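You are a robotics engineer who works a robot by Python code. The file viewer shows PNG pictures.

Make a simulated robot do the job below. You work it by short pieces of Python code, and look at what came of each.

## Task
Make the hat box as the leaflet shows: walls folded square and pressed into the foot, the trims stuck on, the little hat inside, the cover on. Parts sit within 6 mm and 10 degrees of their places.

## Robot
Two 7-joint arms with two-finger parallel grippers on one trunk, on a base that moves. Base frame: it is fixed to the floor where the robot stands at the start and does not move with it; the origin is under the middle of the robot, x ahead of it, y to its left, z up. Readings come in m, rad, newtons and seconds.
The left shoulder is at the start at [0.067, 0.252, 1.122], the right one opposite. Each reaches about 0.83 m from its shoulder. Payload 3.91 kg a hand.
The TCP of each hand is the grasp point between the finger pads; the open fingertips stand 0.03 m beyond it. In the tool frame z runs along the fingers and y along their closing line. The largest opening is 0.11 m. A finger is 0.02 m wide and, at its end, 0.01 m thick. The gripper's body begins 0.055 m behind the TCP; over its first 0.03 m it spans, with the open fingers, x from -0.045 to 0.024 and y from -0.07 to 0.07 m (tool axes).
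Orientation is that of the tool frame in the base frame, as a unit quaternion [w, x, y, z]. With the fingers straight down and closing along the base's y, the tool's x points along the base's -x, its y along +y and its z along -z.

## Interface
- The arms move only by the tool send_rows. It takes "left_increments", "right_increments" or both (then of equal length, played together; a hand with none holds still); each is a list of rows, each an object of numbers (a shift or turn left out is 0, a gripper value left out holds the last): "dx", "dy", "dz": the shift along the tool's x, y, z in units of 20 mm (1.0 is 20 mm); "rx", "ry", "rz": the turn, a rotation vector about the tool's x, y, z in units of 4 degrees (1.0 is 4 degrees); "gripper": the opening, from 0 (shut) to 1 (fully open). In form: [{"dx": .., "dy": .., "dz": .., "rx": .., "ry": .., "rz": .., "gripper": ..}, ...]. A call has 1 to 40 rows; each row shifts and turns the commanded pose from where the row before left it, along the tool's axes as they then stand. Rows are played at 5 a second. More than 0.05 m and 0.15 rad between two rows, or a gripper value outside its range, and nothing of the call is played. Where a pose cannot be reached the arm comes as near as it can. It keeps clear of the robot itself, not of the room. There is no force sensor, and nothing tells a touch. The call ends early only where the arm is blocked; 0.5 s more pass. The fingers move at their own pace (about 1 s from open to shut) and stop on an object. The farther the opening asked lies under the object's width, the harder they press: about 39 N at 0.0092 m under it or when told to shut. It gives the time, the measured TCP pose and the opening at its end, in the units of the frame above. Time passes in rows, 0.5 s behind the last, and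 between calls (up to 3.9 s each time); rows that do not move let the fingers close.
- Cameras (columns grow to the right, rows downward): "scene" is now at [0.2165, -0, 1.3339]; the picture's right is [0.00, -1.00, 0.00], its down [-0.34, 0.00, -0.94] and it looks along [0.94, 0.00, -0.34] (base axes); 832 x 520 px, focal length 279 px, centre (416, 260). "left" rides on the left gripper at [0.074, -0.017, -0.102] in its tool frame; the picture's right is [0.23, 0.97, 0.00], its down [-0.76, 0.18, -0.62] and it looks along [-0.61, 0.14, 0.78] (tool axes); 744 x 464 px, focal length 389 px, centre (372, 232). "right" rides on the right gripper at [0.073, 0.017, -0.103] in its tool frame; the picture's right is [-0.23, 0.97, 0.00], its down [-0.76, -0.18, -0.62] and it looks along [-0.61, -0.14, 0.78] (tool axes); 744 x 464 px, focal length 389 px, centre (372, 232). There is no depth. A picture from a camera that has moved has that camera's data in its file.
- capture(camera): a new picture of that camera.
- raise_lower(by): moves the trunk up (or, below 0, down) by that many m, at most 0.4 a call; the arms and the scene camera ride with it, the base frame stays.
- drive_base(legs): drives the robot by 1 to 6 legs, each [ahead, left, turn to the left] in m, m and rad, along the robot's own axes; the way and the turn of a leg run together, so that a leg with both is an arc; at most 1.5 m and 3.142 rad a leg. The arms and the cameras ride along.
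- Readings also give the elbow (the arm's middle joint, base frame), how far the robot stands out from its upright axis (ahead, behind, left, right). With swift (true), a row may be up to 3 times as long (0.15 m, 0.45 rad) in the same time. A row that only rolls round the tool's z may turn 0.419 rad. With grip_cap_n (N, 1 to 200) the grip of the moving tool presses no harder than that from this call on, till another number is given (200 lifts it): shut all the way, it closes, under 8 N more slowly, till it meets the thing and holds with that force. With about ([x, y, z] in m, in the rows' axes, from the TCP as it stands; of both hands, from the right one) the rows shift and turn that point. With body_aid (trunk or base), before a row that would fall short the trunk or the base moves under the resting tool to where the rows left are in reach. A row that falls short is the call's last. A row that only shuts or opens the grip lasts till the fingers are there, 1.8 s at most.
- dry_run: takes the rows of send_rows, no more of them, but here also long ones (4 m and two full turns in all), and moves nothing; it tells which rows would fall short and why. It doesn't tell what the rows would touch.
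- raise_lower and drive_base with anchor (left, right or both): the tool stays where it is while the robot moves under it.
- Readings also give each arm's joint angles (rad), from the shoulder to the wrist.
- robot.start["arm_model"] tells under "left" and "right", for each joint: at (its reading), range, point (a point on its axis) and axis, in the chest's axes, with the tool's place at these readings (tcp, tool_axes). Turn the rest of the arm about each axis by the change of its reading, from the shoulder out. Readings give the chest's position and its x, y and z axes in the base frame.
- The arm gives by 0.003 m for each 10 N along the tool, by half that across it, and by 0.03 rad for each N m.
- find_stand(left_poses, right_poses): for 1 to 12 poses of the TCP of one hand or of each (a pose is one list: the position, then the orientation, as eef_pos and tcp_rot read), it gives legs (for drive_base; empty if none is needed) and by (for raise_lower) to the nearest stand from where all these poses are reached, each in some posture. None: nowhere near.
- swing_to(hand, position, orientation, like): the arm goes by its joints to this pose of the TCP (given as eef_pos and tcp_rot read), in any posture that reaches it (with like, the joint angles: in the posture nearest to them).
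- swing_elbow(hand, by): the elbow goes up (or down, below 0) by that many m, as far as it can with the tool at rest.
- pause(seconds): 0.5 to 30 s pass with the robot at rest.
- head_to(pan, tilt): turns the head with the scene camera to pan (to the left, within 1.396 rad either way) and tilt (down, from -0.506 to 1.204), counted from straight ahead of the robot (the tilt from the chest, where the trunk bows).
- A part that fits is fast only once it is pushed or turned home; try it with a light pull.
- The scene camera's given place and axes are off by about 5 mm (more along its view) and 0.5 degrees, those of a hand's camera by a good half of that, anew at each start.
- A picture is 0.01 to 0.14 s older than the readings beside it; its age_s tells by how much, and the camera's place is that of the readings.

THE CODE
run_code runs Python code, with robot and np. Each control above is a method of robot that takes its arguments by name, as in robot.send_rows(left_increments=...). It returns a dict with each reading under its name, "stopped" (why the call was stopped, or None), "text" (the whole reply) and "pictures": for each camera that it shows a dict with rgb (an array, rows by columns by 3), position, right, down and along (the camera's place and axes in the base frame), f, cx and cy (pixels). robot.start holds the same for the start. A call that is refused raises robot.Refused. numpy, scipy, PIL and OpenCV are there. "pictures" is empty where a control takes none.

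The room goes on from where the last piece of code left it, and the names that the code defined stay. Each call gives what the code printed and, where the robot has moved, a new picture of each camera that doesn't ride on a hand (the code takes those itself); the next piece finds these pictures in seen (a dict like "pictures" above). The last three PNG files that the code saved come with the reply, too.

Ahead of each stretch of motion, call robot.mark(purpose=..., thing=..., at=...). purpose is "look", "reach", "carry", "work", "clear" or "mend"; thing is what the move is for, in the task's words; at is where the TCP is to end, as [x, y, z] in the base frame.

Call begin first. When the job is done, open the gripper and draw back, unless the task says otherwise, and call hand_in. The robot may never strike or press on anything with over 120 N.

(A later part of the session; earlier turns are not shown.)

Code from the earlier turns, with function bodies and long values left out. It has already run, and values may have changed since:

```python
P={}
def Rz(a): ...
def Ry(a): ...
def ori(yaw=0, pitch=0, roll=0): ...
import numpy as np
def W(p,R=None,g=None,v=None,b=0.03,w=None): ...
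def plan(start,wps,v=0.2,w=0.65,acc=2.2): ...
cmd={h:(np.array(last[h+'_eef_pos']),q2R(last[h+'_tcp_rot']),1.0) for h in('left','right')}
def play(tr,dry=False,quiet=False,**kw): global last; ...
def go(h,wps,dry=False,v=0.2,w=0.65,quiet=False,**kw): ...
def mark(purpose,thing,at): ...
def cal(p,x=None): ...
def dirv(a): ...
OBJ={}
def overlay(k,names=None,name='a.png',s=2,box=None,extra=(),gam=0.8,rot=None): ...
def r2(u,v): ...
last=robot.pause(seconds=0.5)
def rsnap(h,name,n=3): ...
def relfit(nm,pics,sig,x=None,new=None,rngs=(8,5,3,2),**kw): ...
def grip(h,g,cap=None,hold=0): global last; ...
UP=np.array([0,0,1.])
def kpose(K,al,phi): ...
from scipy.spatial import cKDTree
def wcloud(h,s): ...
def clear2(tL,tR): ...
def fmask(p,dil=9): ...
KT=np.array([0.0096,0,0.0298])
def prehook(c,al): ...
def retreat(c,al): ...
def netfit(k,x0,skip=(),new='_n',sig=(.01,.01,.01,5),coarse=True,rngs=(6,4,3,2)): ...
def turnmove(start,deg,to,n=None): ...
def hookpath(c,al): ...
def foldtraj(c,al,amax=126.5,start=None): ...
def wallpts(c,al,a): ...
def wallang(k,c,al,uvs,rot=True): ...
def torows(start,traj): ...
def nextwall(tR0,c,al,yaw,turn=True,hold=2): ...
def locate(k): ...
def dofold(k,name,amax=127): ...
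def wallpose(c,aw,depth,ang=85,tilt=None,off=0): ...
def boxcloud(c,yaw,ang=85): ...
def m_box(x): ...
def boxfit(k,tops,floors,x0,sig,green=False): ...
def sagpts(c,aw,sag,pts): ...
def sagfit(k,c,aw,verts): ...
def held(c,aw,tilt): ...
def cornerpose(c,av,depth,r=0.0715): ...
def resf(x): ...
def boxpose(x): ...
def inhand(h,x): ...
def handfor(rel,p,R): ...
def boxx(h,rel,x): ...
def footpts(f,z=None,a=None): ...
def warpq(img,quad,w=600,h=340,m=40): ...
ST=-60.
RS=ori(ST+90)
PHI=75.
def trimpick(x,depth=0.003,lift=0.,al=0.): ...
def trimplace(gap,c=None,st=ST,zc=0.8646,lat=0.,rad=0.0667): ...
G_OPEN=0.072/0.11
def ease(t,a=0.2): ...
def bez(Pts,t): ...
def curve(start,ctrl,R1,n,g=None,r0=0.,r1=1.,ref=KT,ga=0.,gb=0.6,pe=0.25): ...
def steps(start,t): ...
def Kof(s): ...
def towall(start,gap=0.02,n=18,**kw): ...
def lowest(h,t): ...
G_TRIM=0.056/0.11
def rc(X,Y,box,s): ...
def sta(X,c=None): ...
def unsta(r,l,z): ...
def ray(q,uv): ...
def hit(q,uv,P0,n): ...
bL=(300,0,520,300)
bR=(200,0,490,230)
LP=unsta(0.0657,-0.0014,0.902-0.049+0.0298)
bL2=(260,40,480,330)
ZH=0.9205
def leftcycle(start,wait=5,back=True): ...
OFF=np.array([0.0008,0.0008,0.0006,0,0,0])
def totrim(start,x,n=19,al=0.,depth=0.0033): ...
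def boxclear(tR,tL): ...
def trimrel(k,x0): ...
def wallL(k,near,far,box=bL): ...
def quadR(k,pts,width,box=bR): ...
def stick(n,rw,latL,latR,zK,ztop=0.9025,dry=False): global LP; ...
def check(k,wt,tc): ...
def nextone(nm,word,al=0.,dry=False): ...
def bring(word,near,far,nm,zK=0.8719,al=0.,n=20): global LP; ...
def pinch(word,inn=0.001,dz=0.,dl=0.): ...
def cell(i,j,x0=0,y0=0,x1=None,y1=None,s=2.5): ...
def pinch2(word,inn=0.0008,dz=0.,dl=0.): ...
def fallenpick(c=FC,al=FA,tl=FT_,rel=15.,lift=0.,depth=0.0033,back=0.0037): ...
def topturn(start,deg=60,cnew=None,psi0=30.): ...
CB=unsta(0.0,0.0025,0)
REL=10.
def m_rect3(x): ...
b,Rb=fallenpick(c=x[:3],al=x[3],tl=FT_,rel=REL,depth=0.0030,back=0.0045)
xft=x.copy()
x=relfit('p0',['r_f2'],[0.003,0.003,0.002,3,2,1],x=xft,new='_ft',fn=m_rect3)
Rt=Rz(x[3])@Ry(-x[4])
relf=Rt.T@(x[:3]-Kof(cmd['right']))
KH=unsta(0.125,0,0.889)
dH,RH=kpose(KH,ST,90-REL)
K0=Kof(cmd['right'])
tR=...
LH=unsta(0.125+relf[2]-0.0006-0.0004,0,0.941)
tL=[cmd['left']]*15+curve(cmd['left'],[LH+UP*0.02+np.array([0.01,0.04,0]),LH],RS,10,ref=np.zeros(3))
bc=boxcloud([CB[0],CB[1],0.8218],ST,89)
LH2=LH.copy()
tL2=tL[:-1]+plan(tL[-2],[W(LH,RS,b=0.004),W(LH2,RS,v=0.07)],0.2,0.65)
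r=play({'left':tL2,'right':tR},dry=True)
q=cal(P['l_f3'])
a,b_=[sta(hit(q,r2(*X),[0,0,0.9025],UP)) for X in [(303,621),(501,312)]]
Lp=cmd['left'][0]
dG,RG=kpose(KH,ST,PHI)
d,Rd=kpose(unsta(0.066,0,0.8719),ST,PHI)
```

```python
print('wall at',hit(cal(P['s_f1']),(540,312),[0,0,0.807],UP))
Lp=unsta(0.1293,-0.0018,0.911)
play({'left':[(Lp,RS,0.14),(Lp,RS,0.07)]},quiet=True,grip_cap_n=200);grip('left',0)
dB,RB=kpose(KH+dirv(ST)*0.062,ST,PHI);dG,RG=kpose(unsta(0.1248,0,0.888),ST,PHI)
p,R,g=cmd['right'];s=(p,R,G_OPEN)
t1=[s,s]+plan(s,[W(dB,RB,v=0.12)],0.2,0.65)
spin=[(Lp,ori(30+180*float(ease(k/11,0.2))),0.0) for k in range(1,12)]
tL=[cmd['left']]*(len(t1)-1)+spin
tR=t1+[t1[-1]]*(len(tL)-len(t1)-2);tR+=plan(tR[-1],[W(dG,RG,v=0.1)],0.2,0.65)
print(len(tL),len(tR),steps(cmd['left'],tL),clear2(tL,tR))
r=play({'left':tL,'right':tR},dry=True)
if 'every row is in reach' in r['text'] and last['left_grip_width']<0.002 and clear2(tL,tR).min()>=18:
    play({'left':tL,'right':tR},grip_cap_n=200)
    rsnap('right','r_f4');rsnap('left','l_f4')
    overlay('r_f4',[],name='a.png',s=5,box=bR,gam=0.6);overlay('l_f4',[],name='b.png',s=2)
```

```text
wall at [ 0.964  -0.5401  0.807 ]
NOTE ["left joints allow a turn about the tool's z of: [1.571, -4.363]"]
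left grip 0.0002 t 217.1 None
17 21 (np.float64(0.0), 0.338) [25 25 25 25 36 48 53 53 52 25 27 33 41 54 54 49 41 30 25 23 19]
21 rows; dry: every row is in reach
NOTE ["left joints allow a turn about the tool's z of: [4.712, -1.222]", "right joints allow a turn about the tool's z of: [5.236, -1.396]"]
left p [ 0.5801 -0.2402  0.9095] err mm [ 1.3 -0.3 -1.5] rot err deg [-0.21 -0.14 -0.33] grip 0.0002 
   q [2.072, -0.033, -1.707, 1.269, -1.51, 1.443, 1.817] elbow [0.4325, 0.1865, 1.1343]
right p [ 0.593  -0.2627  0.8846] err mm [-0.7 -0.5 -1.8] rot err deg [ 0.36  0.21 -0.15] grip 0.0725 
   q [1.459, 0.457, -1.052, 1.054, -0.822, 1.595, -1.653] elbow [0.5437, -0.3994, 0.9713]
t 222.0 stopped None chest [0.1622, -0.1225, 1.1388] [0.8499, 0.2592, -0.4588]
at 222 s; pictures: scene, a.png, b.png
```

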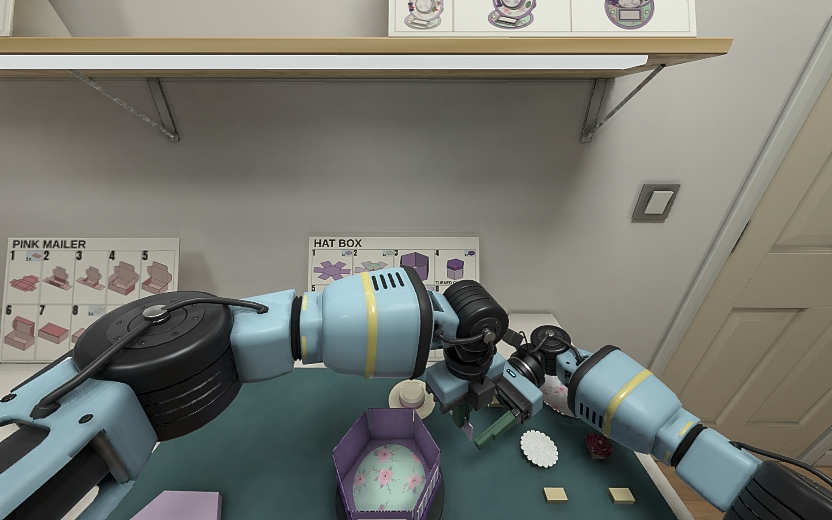

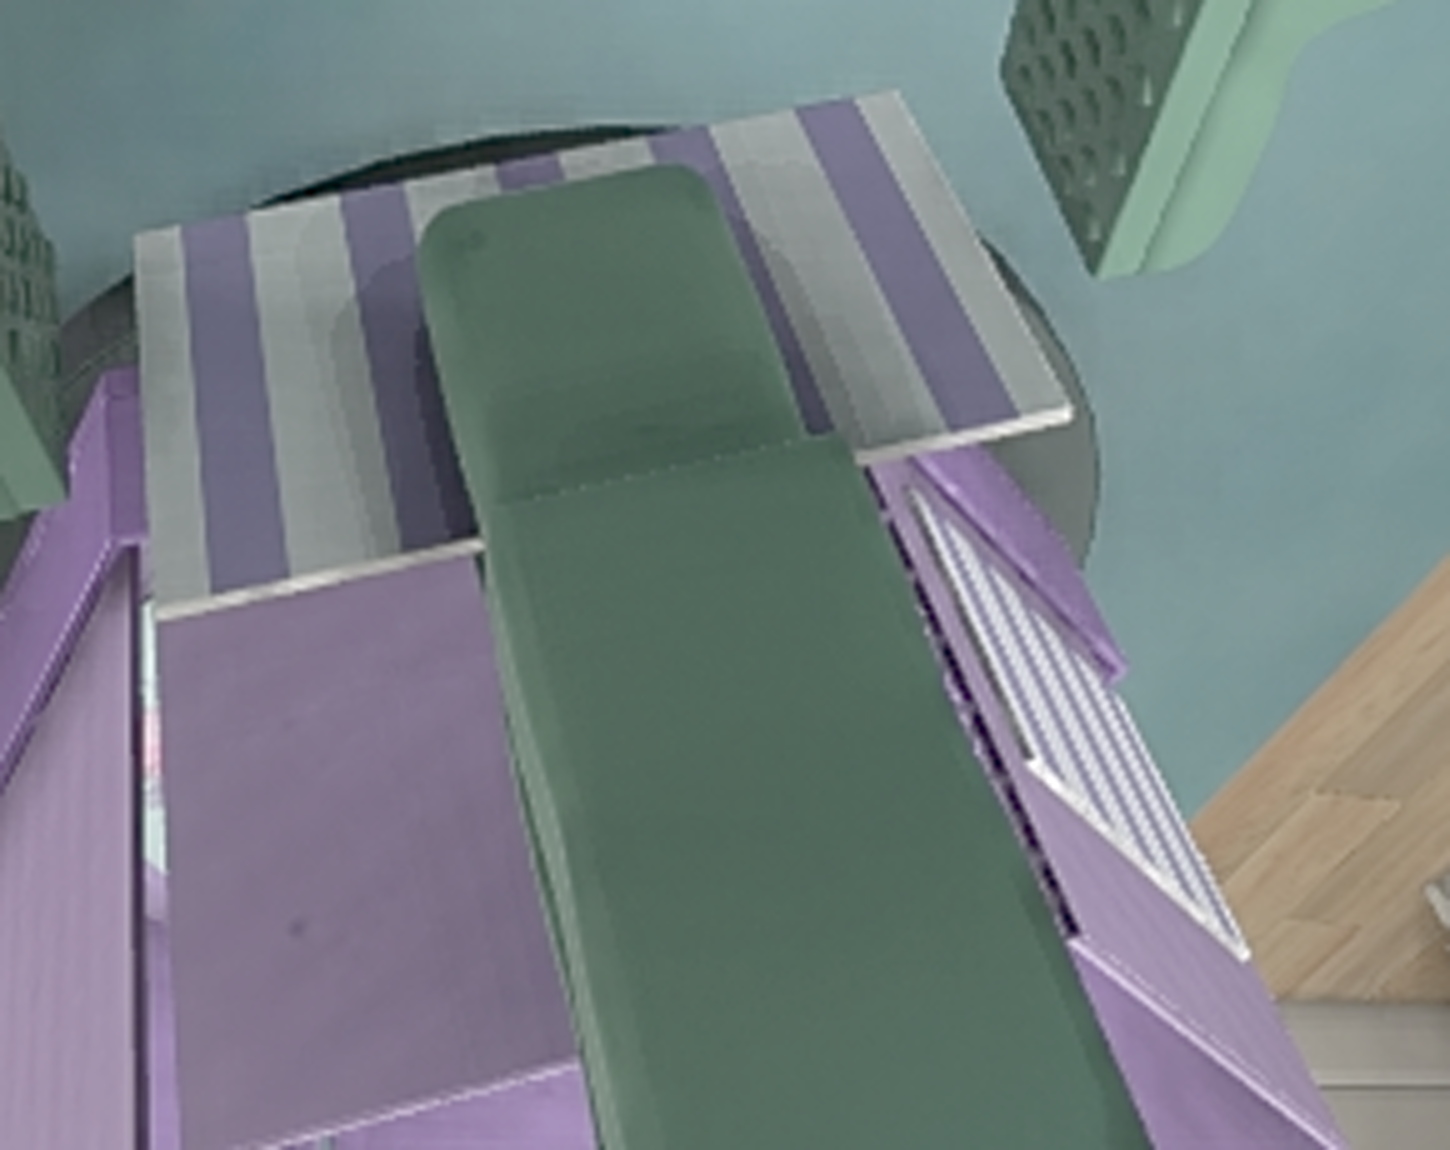

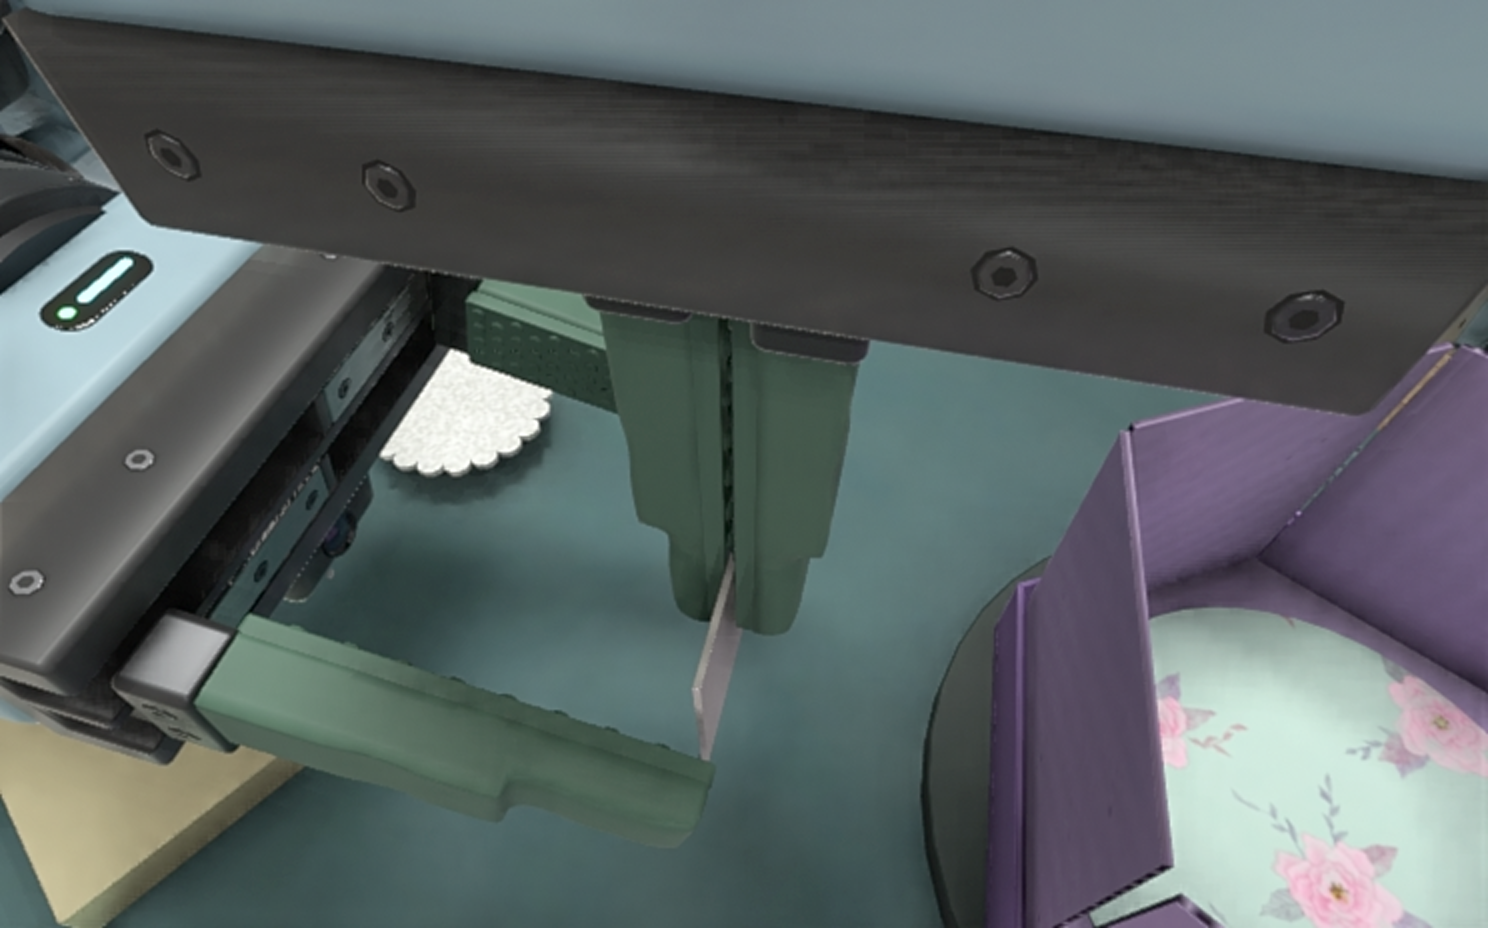

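```python
q=cal(P['l_f4'])
a,b_=[sta(hit(q,r2(*X),[0,0,0.9025],UP)) for X in [(1127,435),(1166,866)]];print('wall5',np.round(a,4),np.round(b_,4),round(np.linalg.norm(a-b_),4))
w5=(a+b_)/2
dG2=dG+dirv(ST+90)*0.0011
play({'right':[(dG2,RG,0.6)]+[(dG2,RG,G_TRIM)]*4},grip_cap_n=8,quiet=True);print('right',last['right_grip_width'])
RS2=ori(210)
def towall5(rw,lat,zK=0.8719):
    global LP
    LP=unsta(rw,lat-0.0006,0.9025-0.048+0.0298);d,Rd=kpose(unsta(rw+0.0003,lat-0.0002,zK),ST,PHI)
    s=(cmd['left'][0],RS2,0.2);top=LP.copy();top[2]=0.941
    tL=[s,s]+plan(s,[W(np.array([*s[0][:2],0.941]),RS2,b=0.008,v=0.1),W(top,RS2,b=0.006,v=0.1),W(LP,RS2,v=0.08)],0.2,0.65)
    K0=Kof(cmd['right']);K1=d+Rd@KT
    tR=[cmd['right']]*4+curve(cmd['right'],[K0-UP*0.014-dirv(ST)*0.01,K1+dirv(ST)*0.02,K1],Rd,6)
    return tL,tR
rw=min((w5[0]+0.0655)/2-0.0002,0.0668);lat=(w5[1]+0.0033)/2-0.0004
tL,tR=towall5(rw,lat);print(rw,lat,clear2(tL,tR))
for i in range(len(tL)): print(i,np.round(sta(tL[i][0])-[0,0,0.032],4),np.round(sta(Kof(tR[min(i,len(tR)-1)]))+[0.0037,0,0.012],4))
r=play({'left':tL,'right':tR},dry=True)
```

```text
wall5 [ 0.0644 -0.0356  0.9025] [0.0652 0.0384 0.9025] 0.074
NOTE ["right joints allow a turn about the tool's z of: [5.236, -1.396]"]
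right 0.0594
0.06494661267897019 0.001963591909671473 [16 16 16 16 24 32 37 40 27 19 18 18 18]
0 [ 0.1293 -0.0018  0.879 ] [0.1285 0.0011 0.9   ]
1 [ 0.1293 -0.0018  0.879 ] [0.1285 0.0011 0.9   ]
2 [ 0.1293 -0.0018  0.8841] [0.1285 0.0011 0.9   ]
3 [ 0.1293 -0.0018  0.8965] [0.1285 0.0011 0.9   ]
4 [ 0.1211 -0.0014  0.909 ] [0.1252 0.0011 0.8964]
5 [ 0.1032 -0.0005  0.909 ] [0.1154 0.0012 0.8905]
6 [0.0854 0.0004 0.909 ] [0.1025 0.0014 0.8867]
7 [0.0677 0.0012 0.9084] [0.0883 0.0016 0.8847]
8 [0.0649 0.0014 0.8948] [0.0748 0.0017 0.884 ]
9 [0.0649 0.0014 0.8805] [0.0689 0.0018 0.8839]
10 [0.0649 0.0014 0.8663] [0.0689 0.0018 0.8839]
11 [0.0649 0.0014 0.8564] [0.0689 0.0018 0.8839]
12 [0.0649 0.0014 0.8523] [0.0689 0.0018 0.8839]
13 rows; dry: every row is in reach
at 224 s; pictures: scene
```

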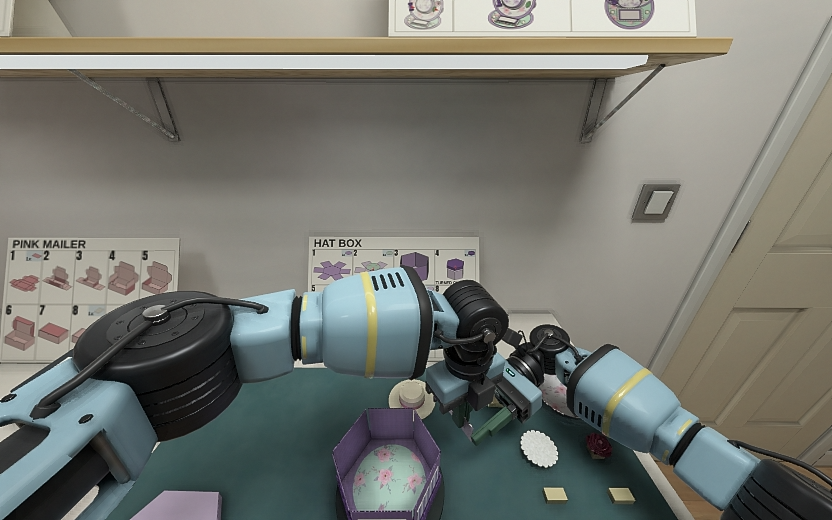

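```python
grip('left',0.2,cap=200)
tL,tR=towall5(rw,lat);tL=tL[2:7]+[(tL[7][0]*0.6+tL[6][0]*0.4,RS2,0.2)]+plan((np.array([*LP[:2],0.9405]),RS2,0.2),[W(LP,RS2,v=0.08)],0.2,0.65);tL.insert(6,(np.array([*LP[:2],0.9405]),RS2,0.2));tR=tR[2:]
for i in range(len(tL)): print(i,np.round(sta(tL[i][0])-[0,0,0.032],4),np.round(sta(Kof(tR[min(i,len(tR)-1)]))+[0.0037,0,0.012],4))
r=play({'left':tL,'right':tR},dry=True)
if 'every row is in reach' in r['text'] and last['left_grip_width']>0.018:
    mark('carry','fallen striped trim, to the fifth wall',tR[-1][0])
    play({'left':tL,'right':tR})
    rsnap('right','r_s');rsnap('left','l_s')
    overlay('r_s',[],name='a.png',s=5,box=bR,gam=0.6);overlay('l_s',[],name='b.png',s=5,box=bL2,gam=0.6)
```

```text
left grip 0.022 t 224.4 None
0 [ 0.1293 -0.0018  0.8841] [0.1285 0.0011 0.9   ]
1 [ 0.1293 -0.0018  0.8965] [0.1285 0.0011 0.9   ]
2 [ 0.1211 -0.0014  0.909 ] [0.1252 0.0011 0.8964]
3 [ 0.1032 -0.0005  0.909 ] [0.1154 0.0012 0.8905]
4 [0.0854 0.0004 0.909 ] [0.1025 0.0014 0.8867]
5 [0.0748 0.0009 0.9086] [0.0883 0.0016 0.8847]
6 [0.0649 0.0014 0.9085] [0.0748 0.0017 0.884 ]
7 [0.0649 0.0014 0.9044] [0.0689 0.0018 0.8839]
8 [0.0649 0.0014 0.8943] [0.0689 0.0018 0.8839]
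9 [0.0649 0.0014 0.8804] [0.0689 0.0018 0.8839]
10 [0.0649 0.0014 0.8665] [0.0689 0.0018 0.8839]
11 [0.0649 0.0014 0.8564] [0.0689 0.0018 0.8839]
12 [0.0649 0.0014 0.8523] [0.0689 0.0018 0.8839]
13 rows; dry: every row is in reach
NOTE ["left joints allow a turn about the tool's z of: [4.887, -1.047]", "right joints allow a turn about the tool's z of: [5.236, -1.571]"]
left p [ 0.5519 -0.1823  0.8823] err mm [ 2.6  0.2 -2. ] rot err deg [-0.11 -0.01  0.29] grip 0.022 
   q [2.061, 0.162, -1.724, 1.567, -1.569, 1.415, 1.932] elbow [0.4162, 0.2426, 1.1205]
right p [ 0.5643 -0.21    0.8673] err mm [-1.2 -0.2 -3. ] rot err deg [-0.11  0.17 -0.02] grip 0.0594 
   q [1.414, 0.435, -1.072, 1.213, -0.862, 1.447, -1.576] elbow [0.5356, -0.394, 0.946]
t 227.3 stopped None chest [0.163, -0.1212, 1.1325] [0.8446, 0.2576, -0.4694]
at 227 s; pictures: scene, a.png, b.png
```

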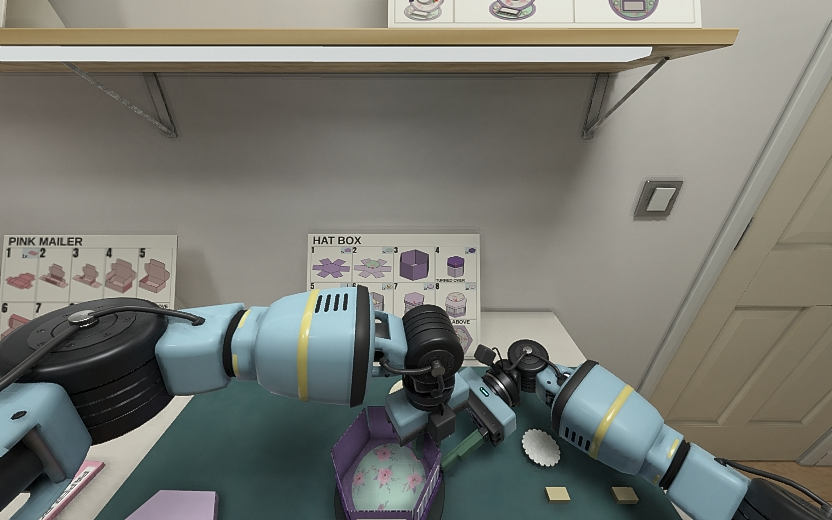

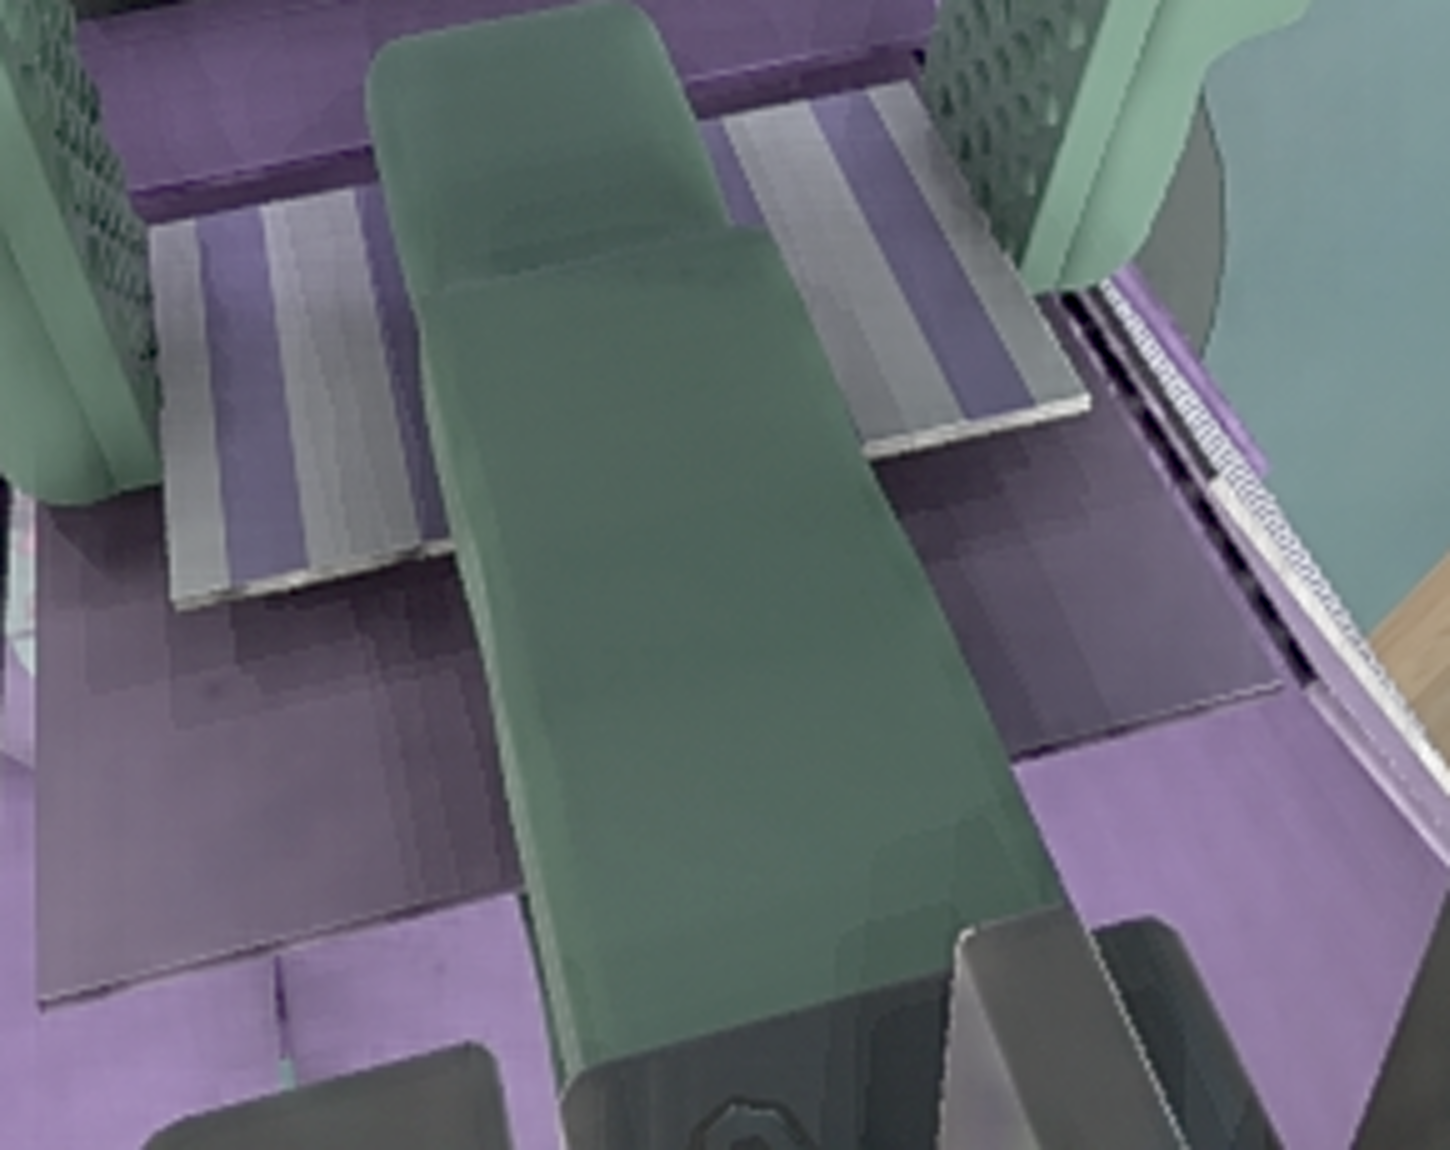

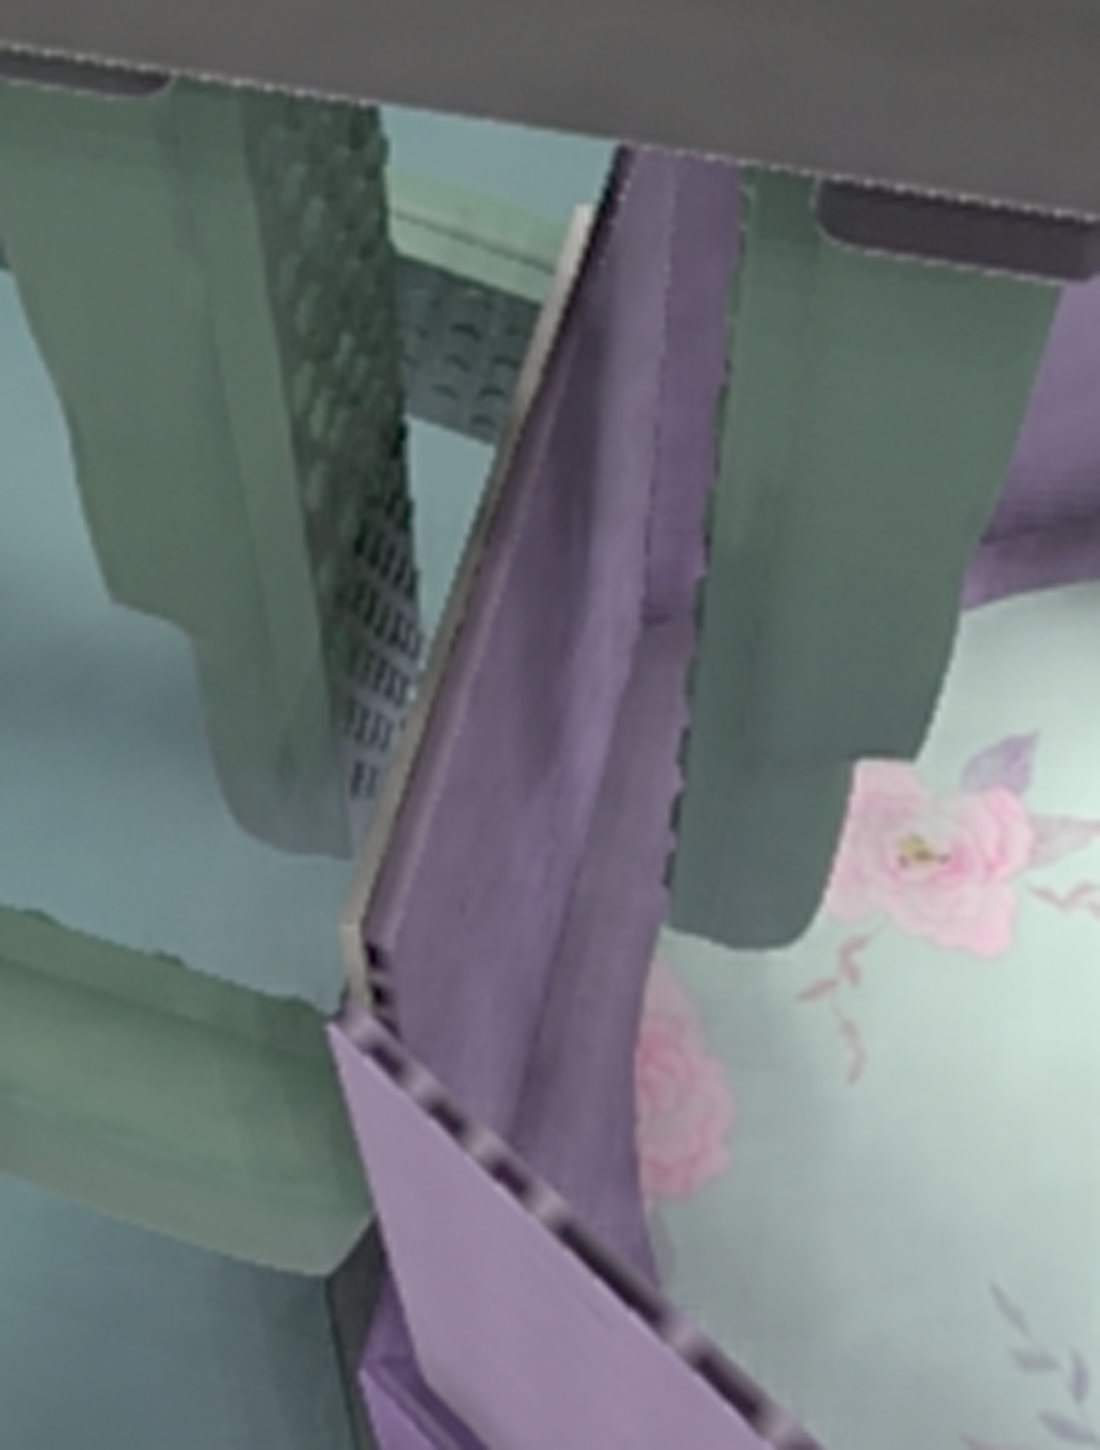

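```python
def pinch2(word,wt,tc,inn=0.0008):
    wr=quadR('r_s',wt,0.0727);tr=quadR('r_s',tc,0.0602);dl=wr[1]-tr[1];dz=(wr[2]-tr[2])-0.0362
    print('wall',np.round(wr,4),'trim',np.round(tr,4),'dl,dz',round(dl,4),round(dz,4),'K',np.round(sta(Kof(cmd['right'])),4),'L',np.round(sta(cmd['left'][0]),4))
    if abs(dl)>0.004 or abs(dz)>0.004: return
    p,R,g=cmd['right'];L,RL,_=cmd['left'];p=p-dirv(ST)*inn+UP*dz+dirv(ST+90)*dl;L=L+dirv(ST+90)*dl*0.5
    mark('work','stick the %s trim on its wall'%word,L)
    play({'left':[(L,RL,a) for a in (0.16,0.11,0.07,0.03,0,0)],'right':[(p,R,g)]},quiet=True);w=[last['left_grip_width']]
    rsnap('right','r_p'+word)
    for cap in (12,5):
        play({'left':[(L,RL,0)]*2},quiet=True,grip_cap_n=cap);w.append(last['left_grip_width'])
    print('pinch',w,'right',P['r_p'+word]['grip'],last['right_grip_width'])
    play({'left':[(L,RL,0.065)]*2,'right':[(p,R,0.59)]*2},quiet=True);print('open',last['left_grip_width'],last['right_grip_width'],last['t'])
    rsnap('right','r_q'+word);rsnap('left','l_q'+word)
    overlay('r_p'+word,[],name='a.png',s=5,box=bR,gam=0.6);overlay('r_q'+word,[],name='b.png',s=5,box=bR,gam=0.6)
pinch2('fifth',[(1281,683),(39,1000)],[(911,82),(149,228),(1091,395),(175,600)],inn=0.0004)
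```

```text
right: [[0.0654, -0.0319, 0.9057], [0.0654, 0.0408, 0.9057]]
right: [[0.07, -0.0288, 0.8518], [0.07, 0.0315, 0.851], [0.07, -0.0286, 0.8857], [0.07, 0.0315, 0.8853]]
wall [0.0654 0.0045 0.9057] trim [0.07   0.0014 0.8685] dl,dz 0.0031 0.001 K [0.0652 0.0018 0.8719] L [0.0649 0.0014 0.8843]
NOTE ["left joints allow a turn about the tool's z of: [4.887, -1.047]", "right joints allow a turn about the tool's z of: [5.236, -1.571]"]
NOTE ["left joints allow a turn about the tool's z of: [4.887, -1.047]"]
NOTE ["left joints allow a turn about the tool's z of: [4.887, -1.047]"]
pinch [0.0016, 0.0023, 0.0024] right 0.0592 0.0595
NOTE ["left joints allow a turn about the tool's z of: [4.887, -1.047]", "right joints allow a turn about the tool's z of: [5.236, -1.571]"]
open 0.0073 0.0654 231.9
at 232 s; pictures: scene, a.png, b.png
```

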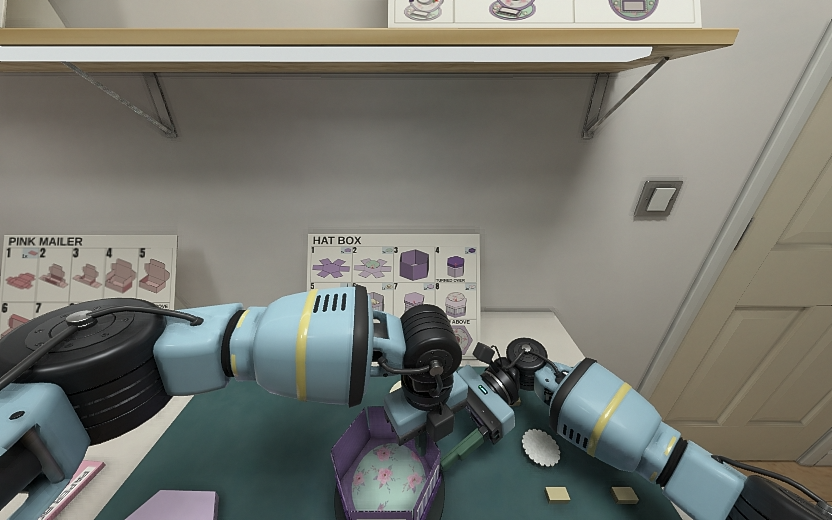

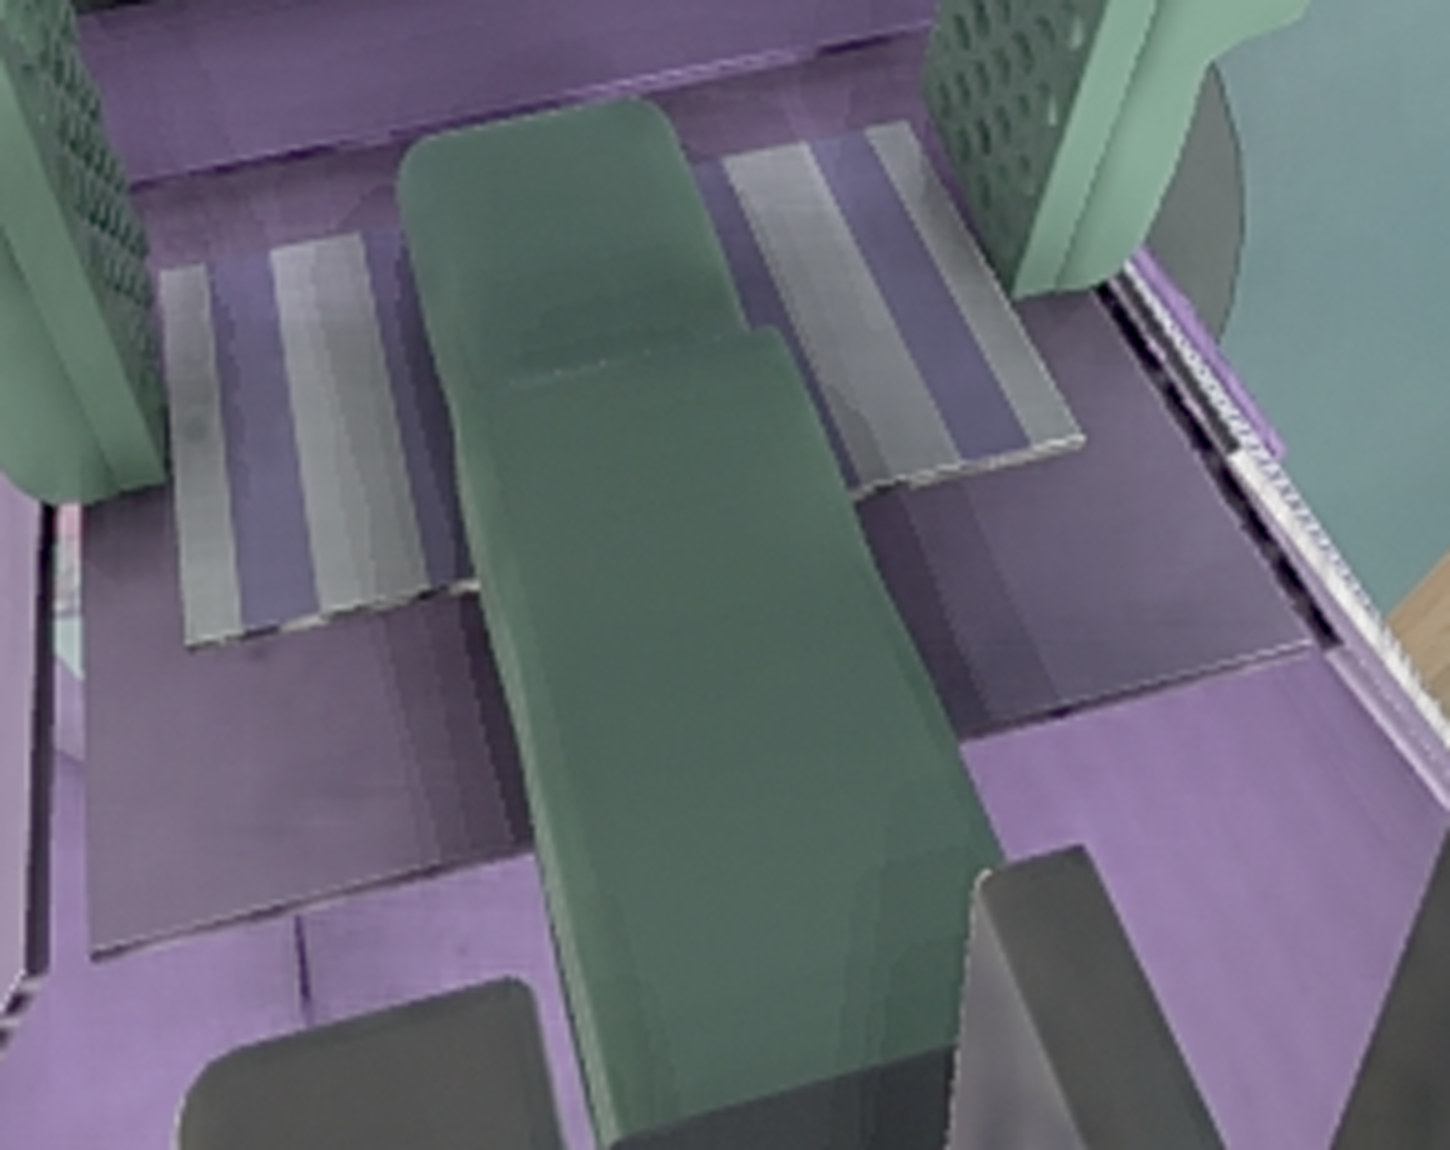

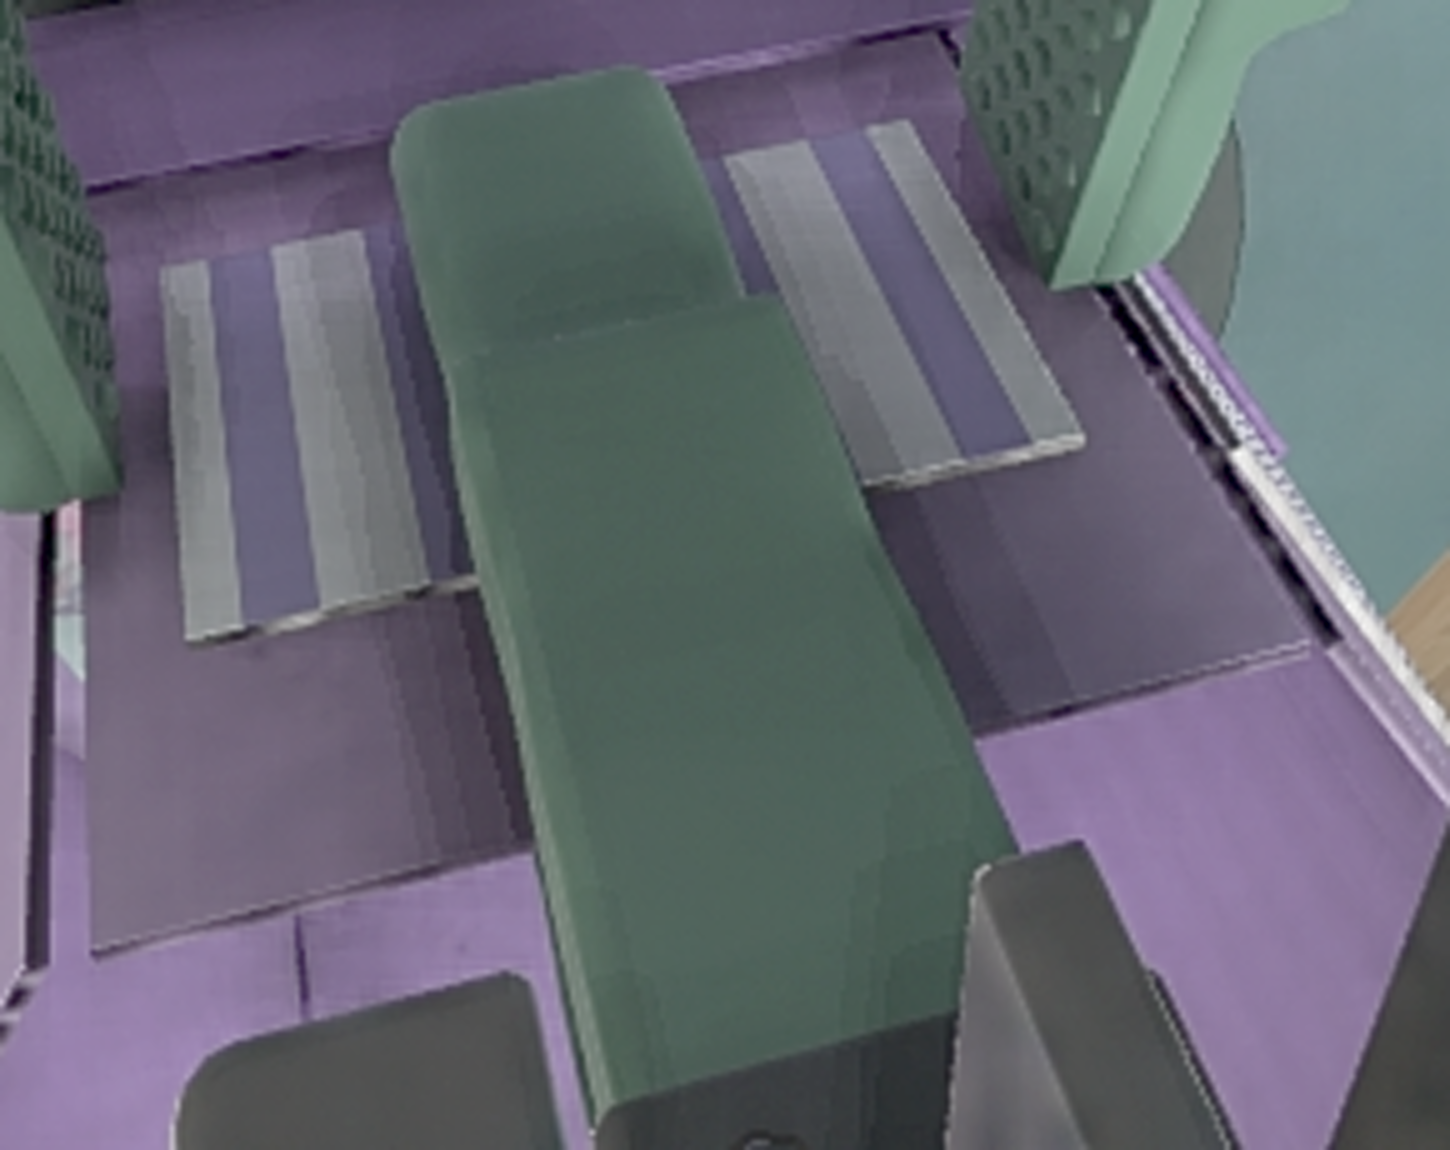

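```python
def trimpick(x,depth=0.003,lift=0.,al=0.,tilt=None):
    tilt=TILT if tilt is None else tilt
    R=ori(x[3]+al,tilt);h=dirv(x[3]+al)
    K=np.array(x[:3])-h*(0.0045 if tilt>12 else 0.0055)-UP*depth+UP*lift
    return K-R@KT,R
def topcycle(start,deg=60,psi0=210.):
    out=topturn(start,deg,psi0=psi0)[:-2];pe,Re,_=out[-1];out+=[(pe,Re,0.2),(pe,Re,0.42),(pe,Re,0.42)]
    n=int(round(deg/60*9))+1;c=CB.copy()
    for k in range(1,n+1):
        f=float(ease(k/n,0.15*60/deg));a=ST-deg+deg*f
        out.append((c+dirv(a)*0.0656+UP*(pe[2]+(ZH-pe[2])*f),ori(psi0-deg+deg*f),0.42 if k<n-2 else [0.34,0.26,0.2][k-n+2]))
    return out
CB=unsta(0.0,0.002,0)
for nm in ('p2','p5'):
    for TILT in (15,12,10,8):
        tR=totrim(cmd['right'],OBJ[nm]['x']+OFF,n=24)
        print(nm,TILT,end=' ');play({'right':tR},dry=True)
```

```text
p2 15 28 rows; dry: right hand would fall short: row 21, 22, 23, 24 (row 21: joint 4 at its end (1 is at the shoulder); short by 0.009 m and 0.07 rad; the last pose is in reach with the trunk moved by 0.05 m; with body_aid the robot looks for a place from which the rows are in reach)
p2 12 28 rows; dry: right hand would fall short: row 21, 22, 23, 24 (row 21: joint 4 at its end (1 is at the shoulder); short by 0.004 m and 0.017 rad; the last pose is in reach with the trunk moved by 0.05 m; with body_aid the robot looks for a place from which the rows are in reach)
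p2 10 28 rows; dry: right hand would fall short: row 22, 23, 24 (row 22: joint 4 at its end (1 is at the shoulder); short by 0.009 m and 0.087 rad; the last pose is in reach with the trunk moved by 0.05 m; with body_aid the robot looks for a place from which the rows are in reach)
p2 8 28 rows; dry: right hand would fall short: row 22, 23, 24 (row 22: joint 4 at its end (1 is at the shoulder); short by 0.005 m and 0.035 rad; the last pose is in reach with the trunk moved by 0.05 m; with body_aid the robot looks for a place from which the rows are in reach)
p5 15 28 rows; dry: right hand would fall short: row 21, 22, 23, 24 (row 21: joint 4 at its end (1 is at the shoulder); short by 0.004 m and 0.017 rad; the last pose is in reach with the trunk moved by 0.05 m; with body_aid the robot looks for a place from which the rows are in reach)
p5 12 28 rows; dry: right hand would fall short: row 22, 23, 24 (row 22: joint 4 at its end (1 is at the shoulder); short by 0.008 m and 0.07 rad; the last pose is in reach with the trunk moved by 0.05 m; with body_aid the robot looks for a place from which the rows are in reach)
p5 10 28 rows; dry: right hand would fall short: row 22, 23, 24 (row 22: joint 4 at its end (1 is at the shoulder); short by 0.005 m and 0.035 rad; the last pose is in reach with the trunk moved by 0.05 m; with body_aid the robot looks for a place from which the rows are in reach)
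p5 8 28 rows; dry: right hand would fall short: row 23, 24 (row 23: joint 4 at its end (1 is at the shoulder); short by 0.008 m and 0.07 rad; the last pose is in reach with the trunk moved by 0.05 m; with body_aid the robot looks for a place from which the rows are in reach)
at 232 s; pictures: scene
```

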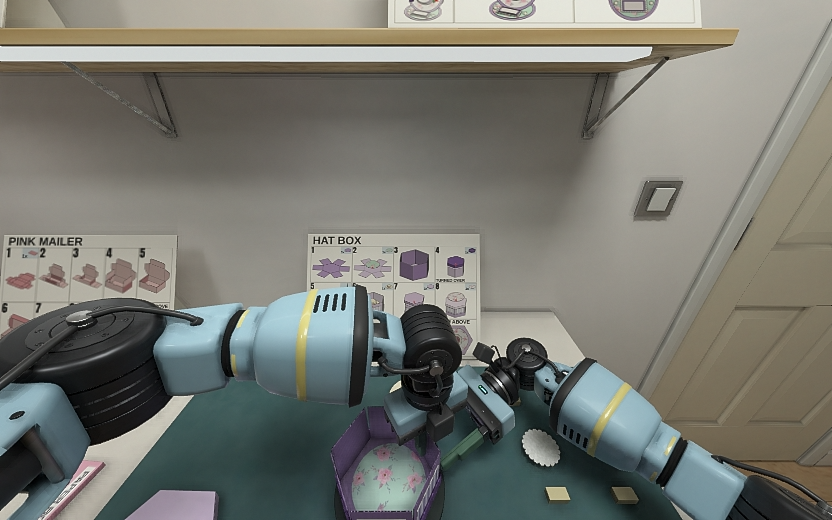

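```python
TILT=15
def totrim2(start,x,n=25,depth=0.0033):
    a,Ra=trimpick(x,depth=depth,al=180);K1=a+Ra@KT;K0=Kof(start)
    s=(start[0],start[1],G_OPEN)
    t=curve(s,[K0+dirv(ST)*0.09,K0+dirv(ST)*0.12+UP*0.02,np.array([0.53,-0.37,0.895]),K1+UP*0.06+np.array([0.02,0,0]),K1+UP*0.045,K1+UP*0.008],Ra,n,g=G_OPEN,r0=0.08,r1=0.93,pe=0.15)
    return [s]+t+[(a+UP*0.003,Ra,G_OPEN),(a,Ra,G_OPEN)]
rose=np.array([[0.571,-0.479,0.837]])+np.array([[0.02*np.cos(a),0.02*np.sin(a),0] for a in np.arange(0,6.3,0.3)])
for nm in ('p2','p5'):
    tR=totrim2(cmd['right'],OBJ[nm]['x']+OFF);tL=topcycle(cmd['left'],60 if nm=='p2' else 120)
    print(nm,len(tR),len(tL),steps(cmd['right'],tR),steps(cmd['left'],tL),clear2(tL,tR),boxclear(tR,tL),lowest('right',tR),'rose',round(min(cKDTree(rose).query(wcloud('right',s))[0].min() for s in tR),3))
    play({'left':tL,'right':tR},dry=True)
```

```text
p2 28 33 (np.float64(0.0197), 0.129) (np.float64(0.0113), 0.118) [ 23  24  25  31  44  56  70  82  89  91  91  92  96 100 102 105 110 109 107 106 101  93  88  86  87  85  86  87  91  99 104 110 113] [  1   5  17  32  48  60  70  79  87  95 103 111 120 129 138 147 155 161 166 167 161 154 149 146 146 145 145 144] [0.84  0.84  0.84  0.842 0.845 0.85  0.853 0.853 0.853 0.853 0.854 0.854 0.854 0.854 0.854 0.854 0.854 0.853 0.852 0.85  0.847 0.843 0.838 0.833
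 0.828 0.826 0.821 0.818] rose 0.068
33 rows; dry: every row is in reach
p5 28 51 (np.float64(0.0243), 0.129) (np.float64(0.0113), 0.117) [ 23  24  25  31  44  57  72  86  93  98 102 109 119 132 148 160 174 179 185 191 198 190 182 178 178 183 189 193 193 193 193 193 189 183 178 176 177
 180 186 187 182 181 182 183 181 181 184 189 196 203 206] [  1   5  17  32  48  61  72  83  93 105 119 134 150 167 185 203 218 229 237 241 239 236 235 237 240 240 236 234] [0.84  0.84  0.84  0.842 0.845 0.85  0.853 0.853 0.853 0.853 0.854 0.854 0.854 0.854 0.854 0.854 0.854 0.853 0.852 0.85  0.847 0.843 0.838 0.833
 0.828 0.826 0.821 0.818] rose 0.053
51 rows; dry: every row is in reach
at 232 s; pictures: scene
```

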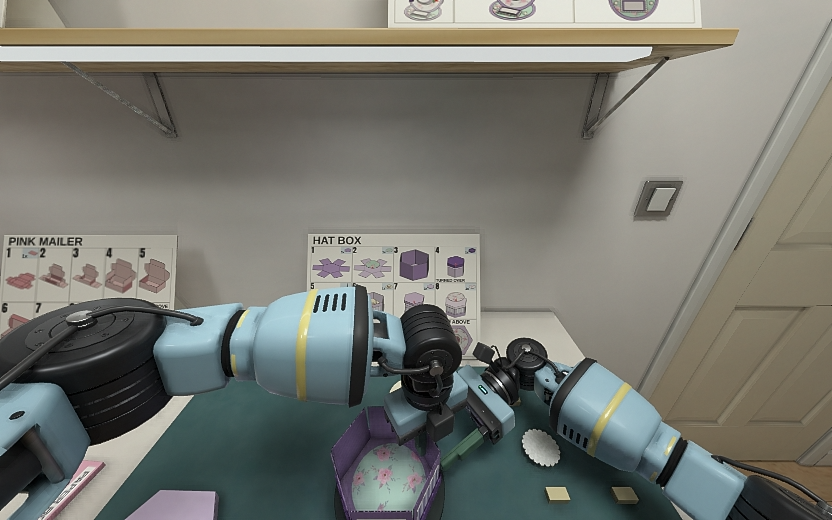

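```python
def nextone2(nm,word,deg):
    tR=totrim2(cmd['right'],OBJ[nm]['x']+OFF);tL=topcycle(cmd['left'],deg)
    if len(tL)>40:  # keep the call's break at the release
        pass
    r=play({'left':tL,'right':tR},dry=True)
    if 'every row is in reach' not in r['text'] or clear2(tL,tR).min()<17: return
    mark('reach',word+' striped trim (left hand turns the box to the next bare wall)',tR[-1][0])
    play({'left':tL,'right':tR},grip_cap_n=200)
    rsnap('right','r_n');rsnap('left','l_n')
    print('rel K',np.round(trimrel('r_n',OBJ[nm]['x']+OFF)*1000,1))
    overlay('r_n',['_p'],name='a.png',s=2);overlay('l_n',[],name='b.png',s=5,box=bL,gam=0.6)
nextone2('p2','fifth',60)
```

```text
33 rows; dry: every row is in reach
NOTE ["left joints allow a turn about the tool's z of: [4.887, -1.047]", "right joints allow a turn about the tool's z of: [1.571, -4.363]"]
left p [ 0.5507 -0.1838  0.918 ] err mm [ 0.5 -0.9 -2.5] rot err deg [ 0.1   0.13 -0.08] grip 0.0223 
   q [2.11, 0.168, -1.681, 1.573, -1.515, 1.473, 1.922] elbow [0.4176, 0.2491, 1.1367]
right p [ 0.3889 -0.3765  0.8482] err mm [-0.1 -0.7 -0.9] rot err deg [-0.18  0.26  0.12] grip 0.0723 
   q [1.724, 0.948, -1.527, 2.299, -1.609, 1.593, 1.353] elbow [0.5251, -0.5386, 1.0518]
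t 238.9 stopped None chest [0.1628, -0.1212, 1.133] [0.845, 0.2576, -0.4686]
_p [ 0.3845 -0.3751  0.8213 -0.1378  0.0351  0.0605] r_n:38/0.11
rel K [ 6.1 -0.7  3.4]
at 239 s; pictures: scene, a.png, b.png
```

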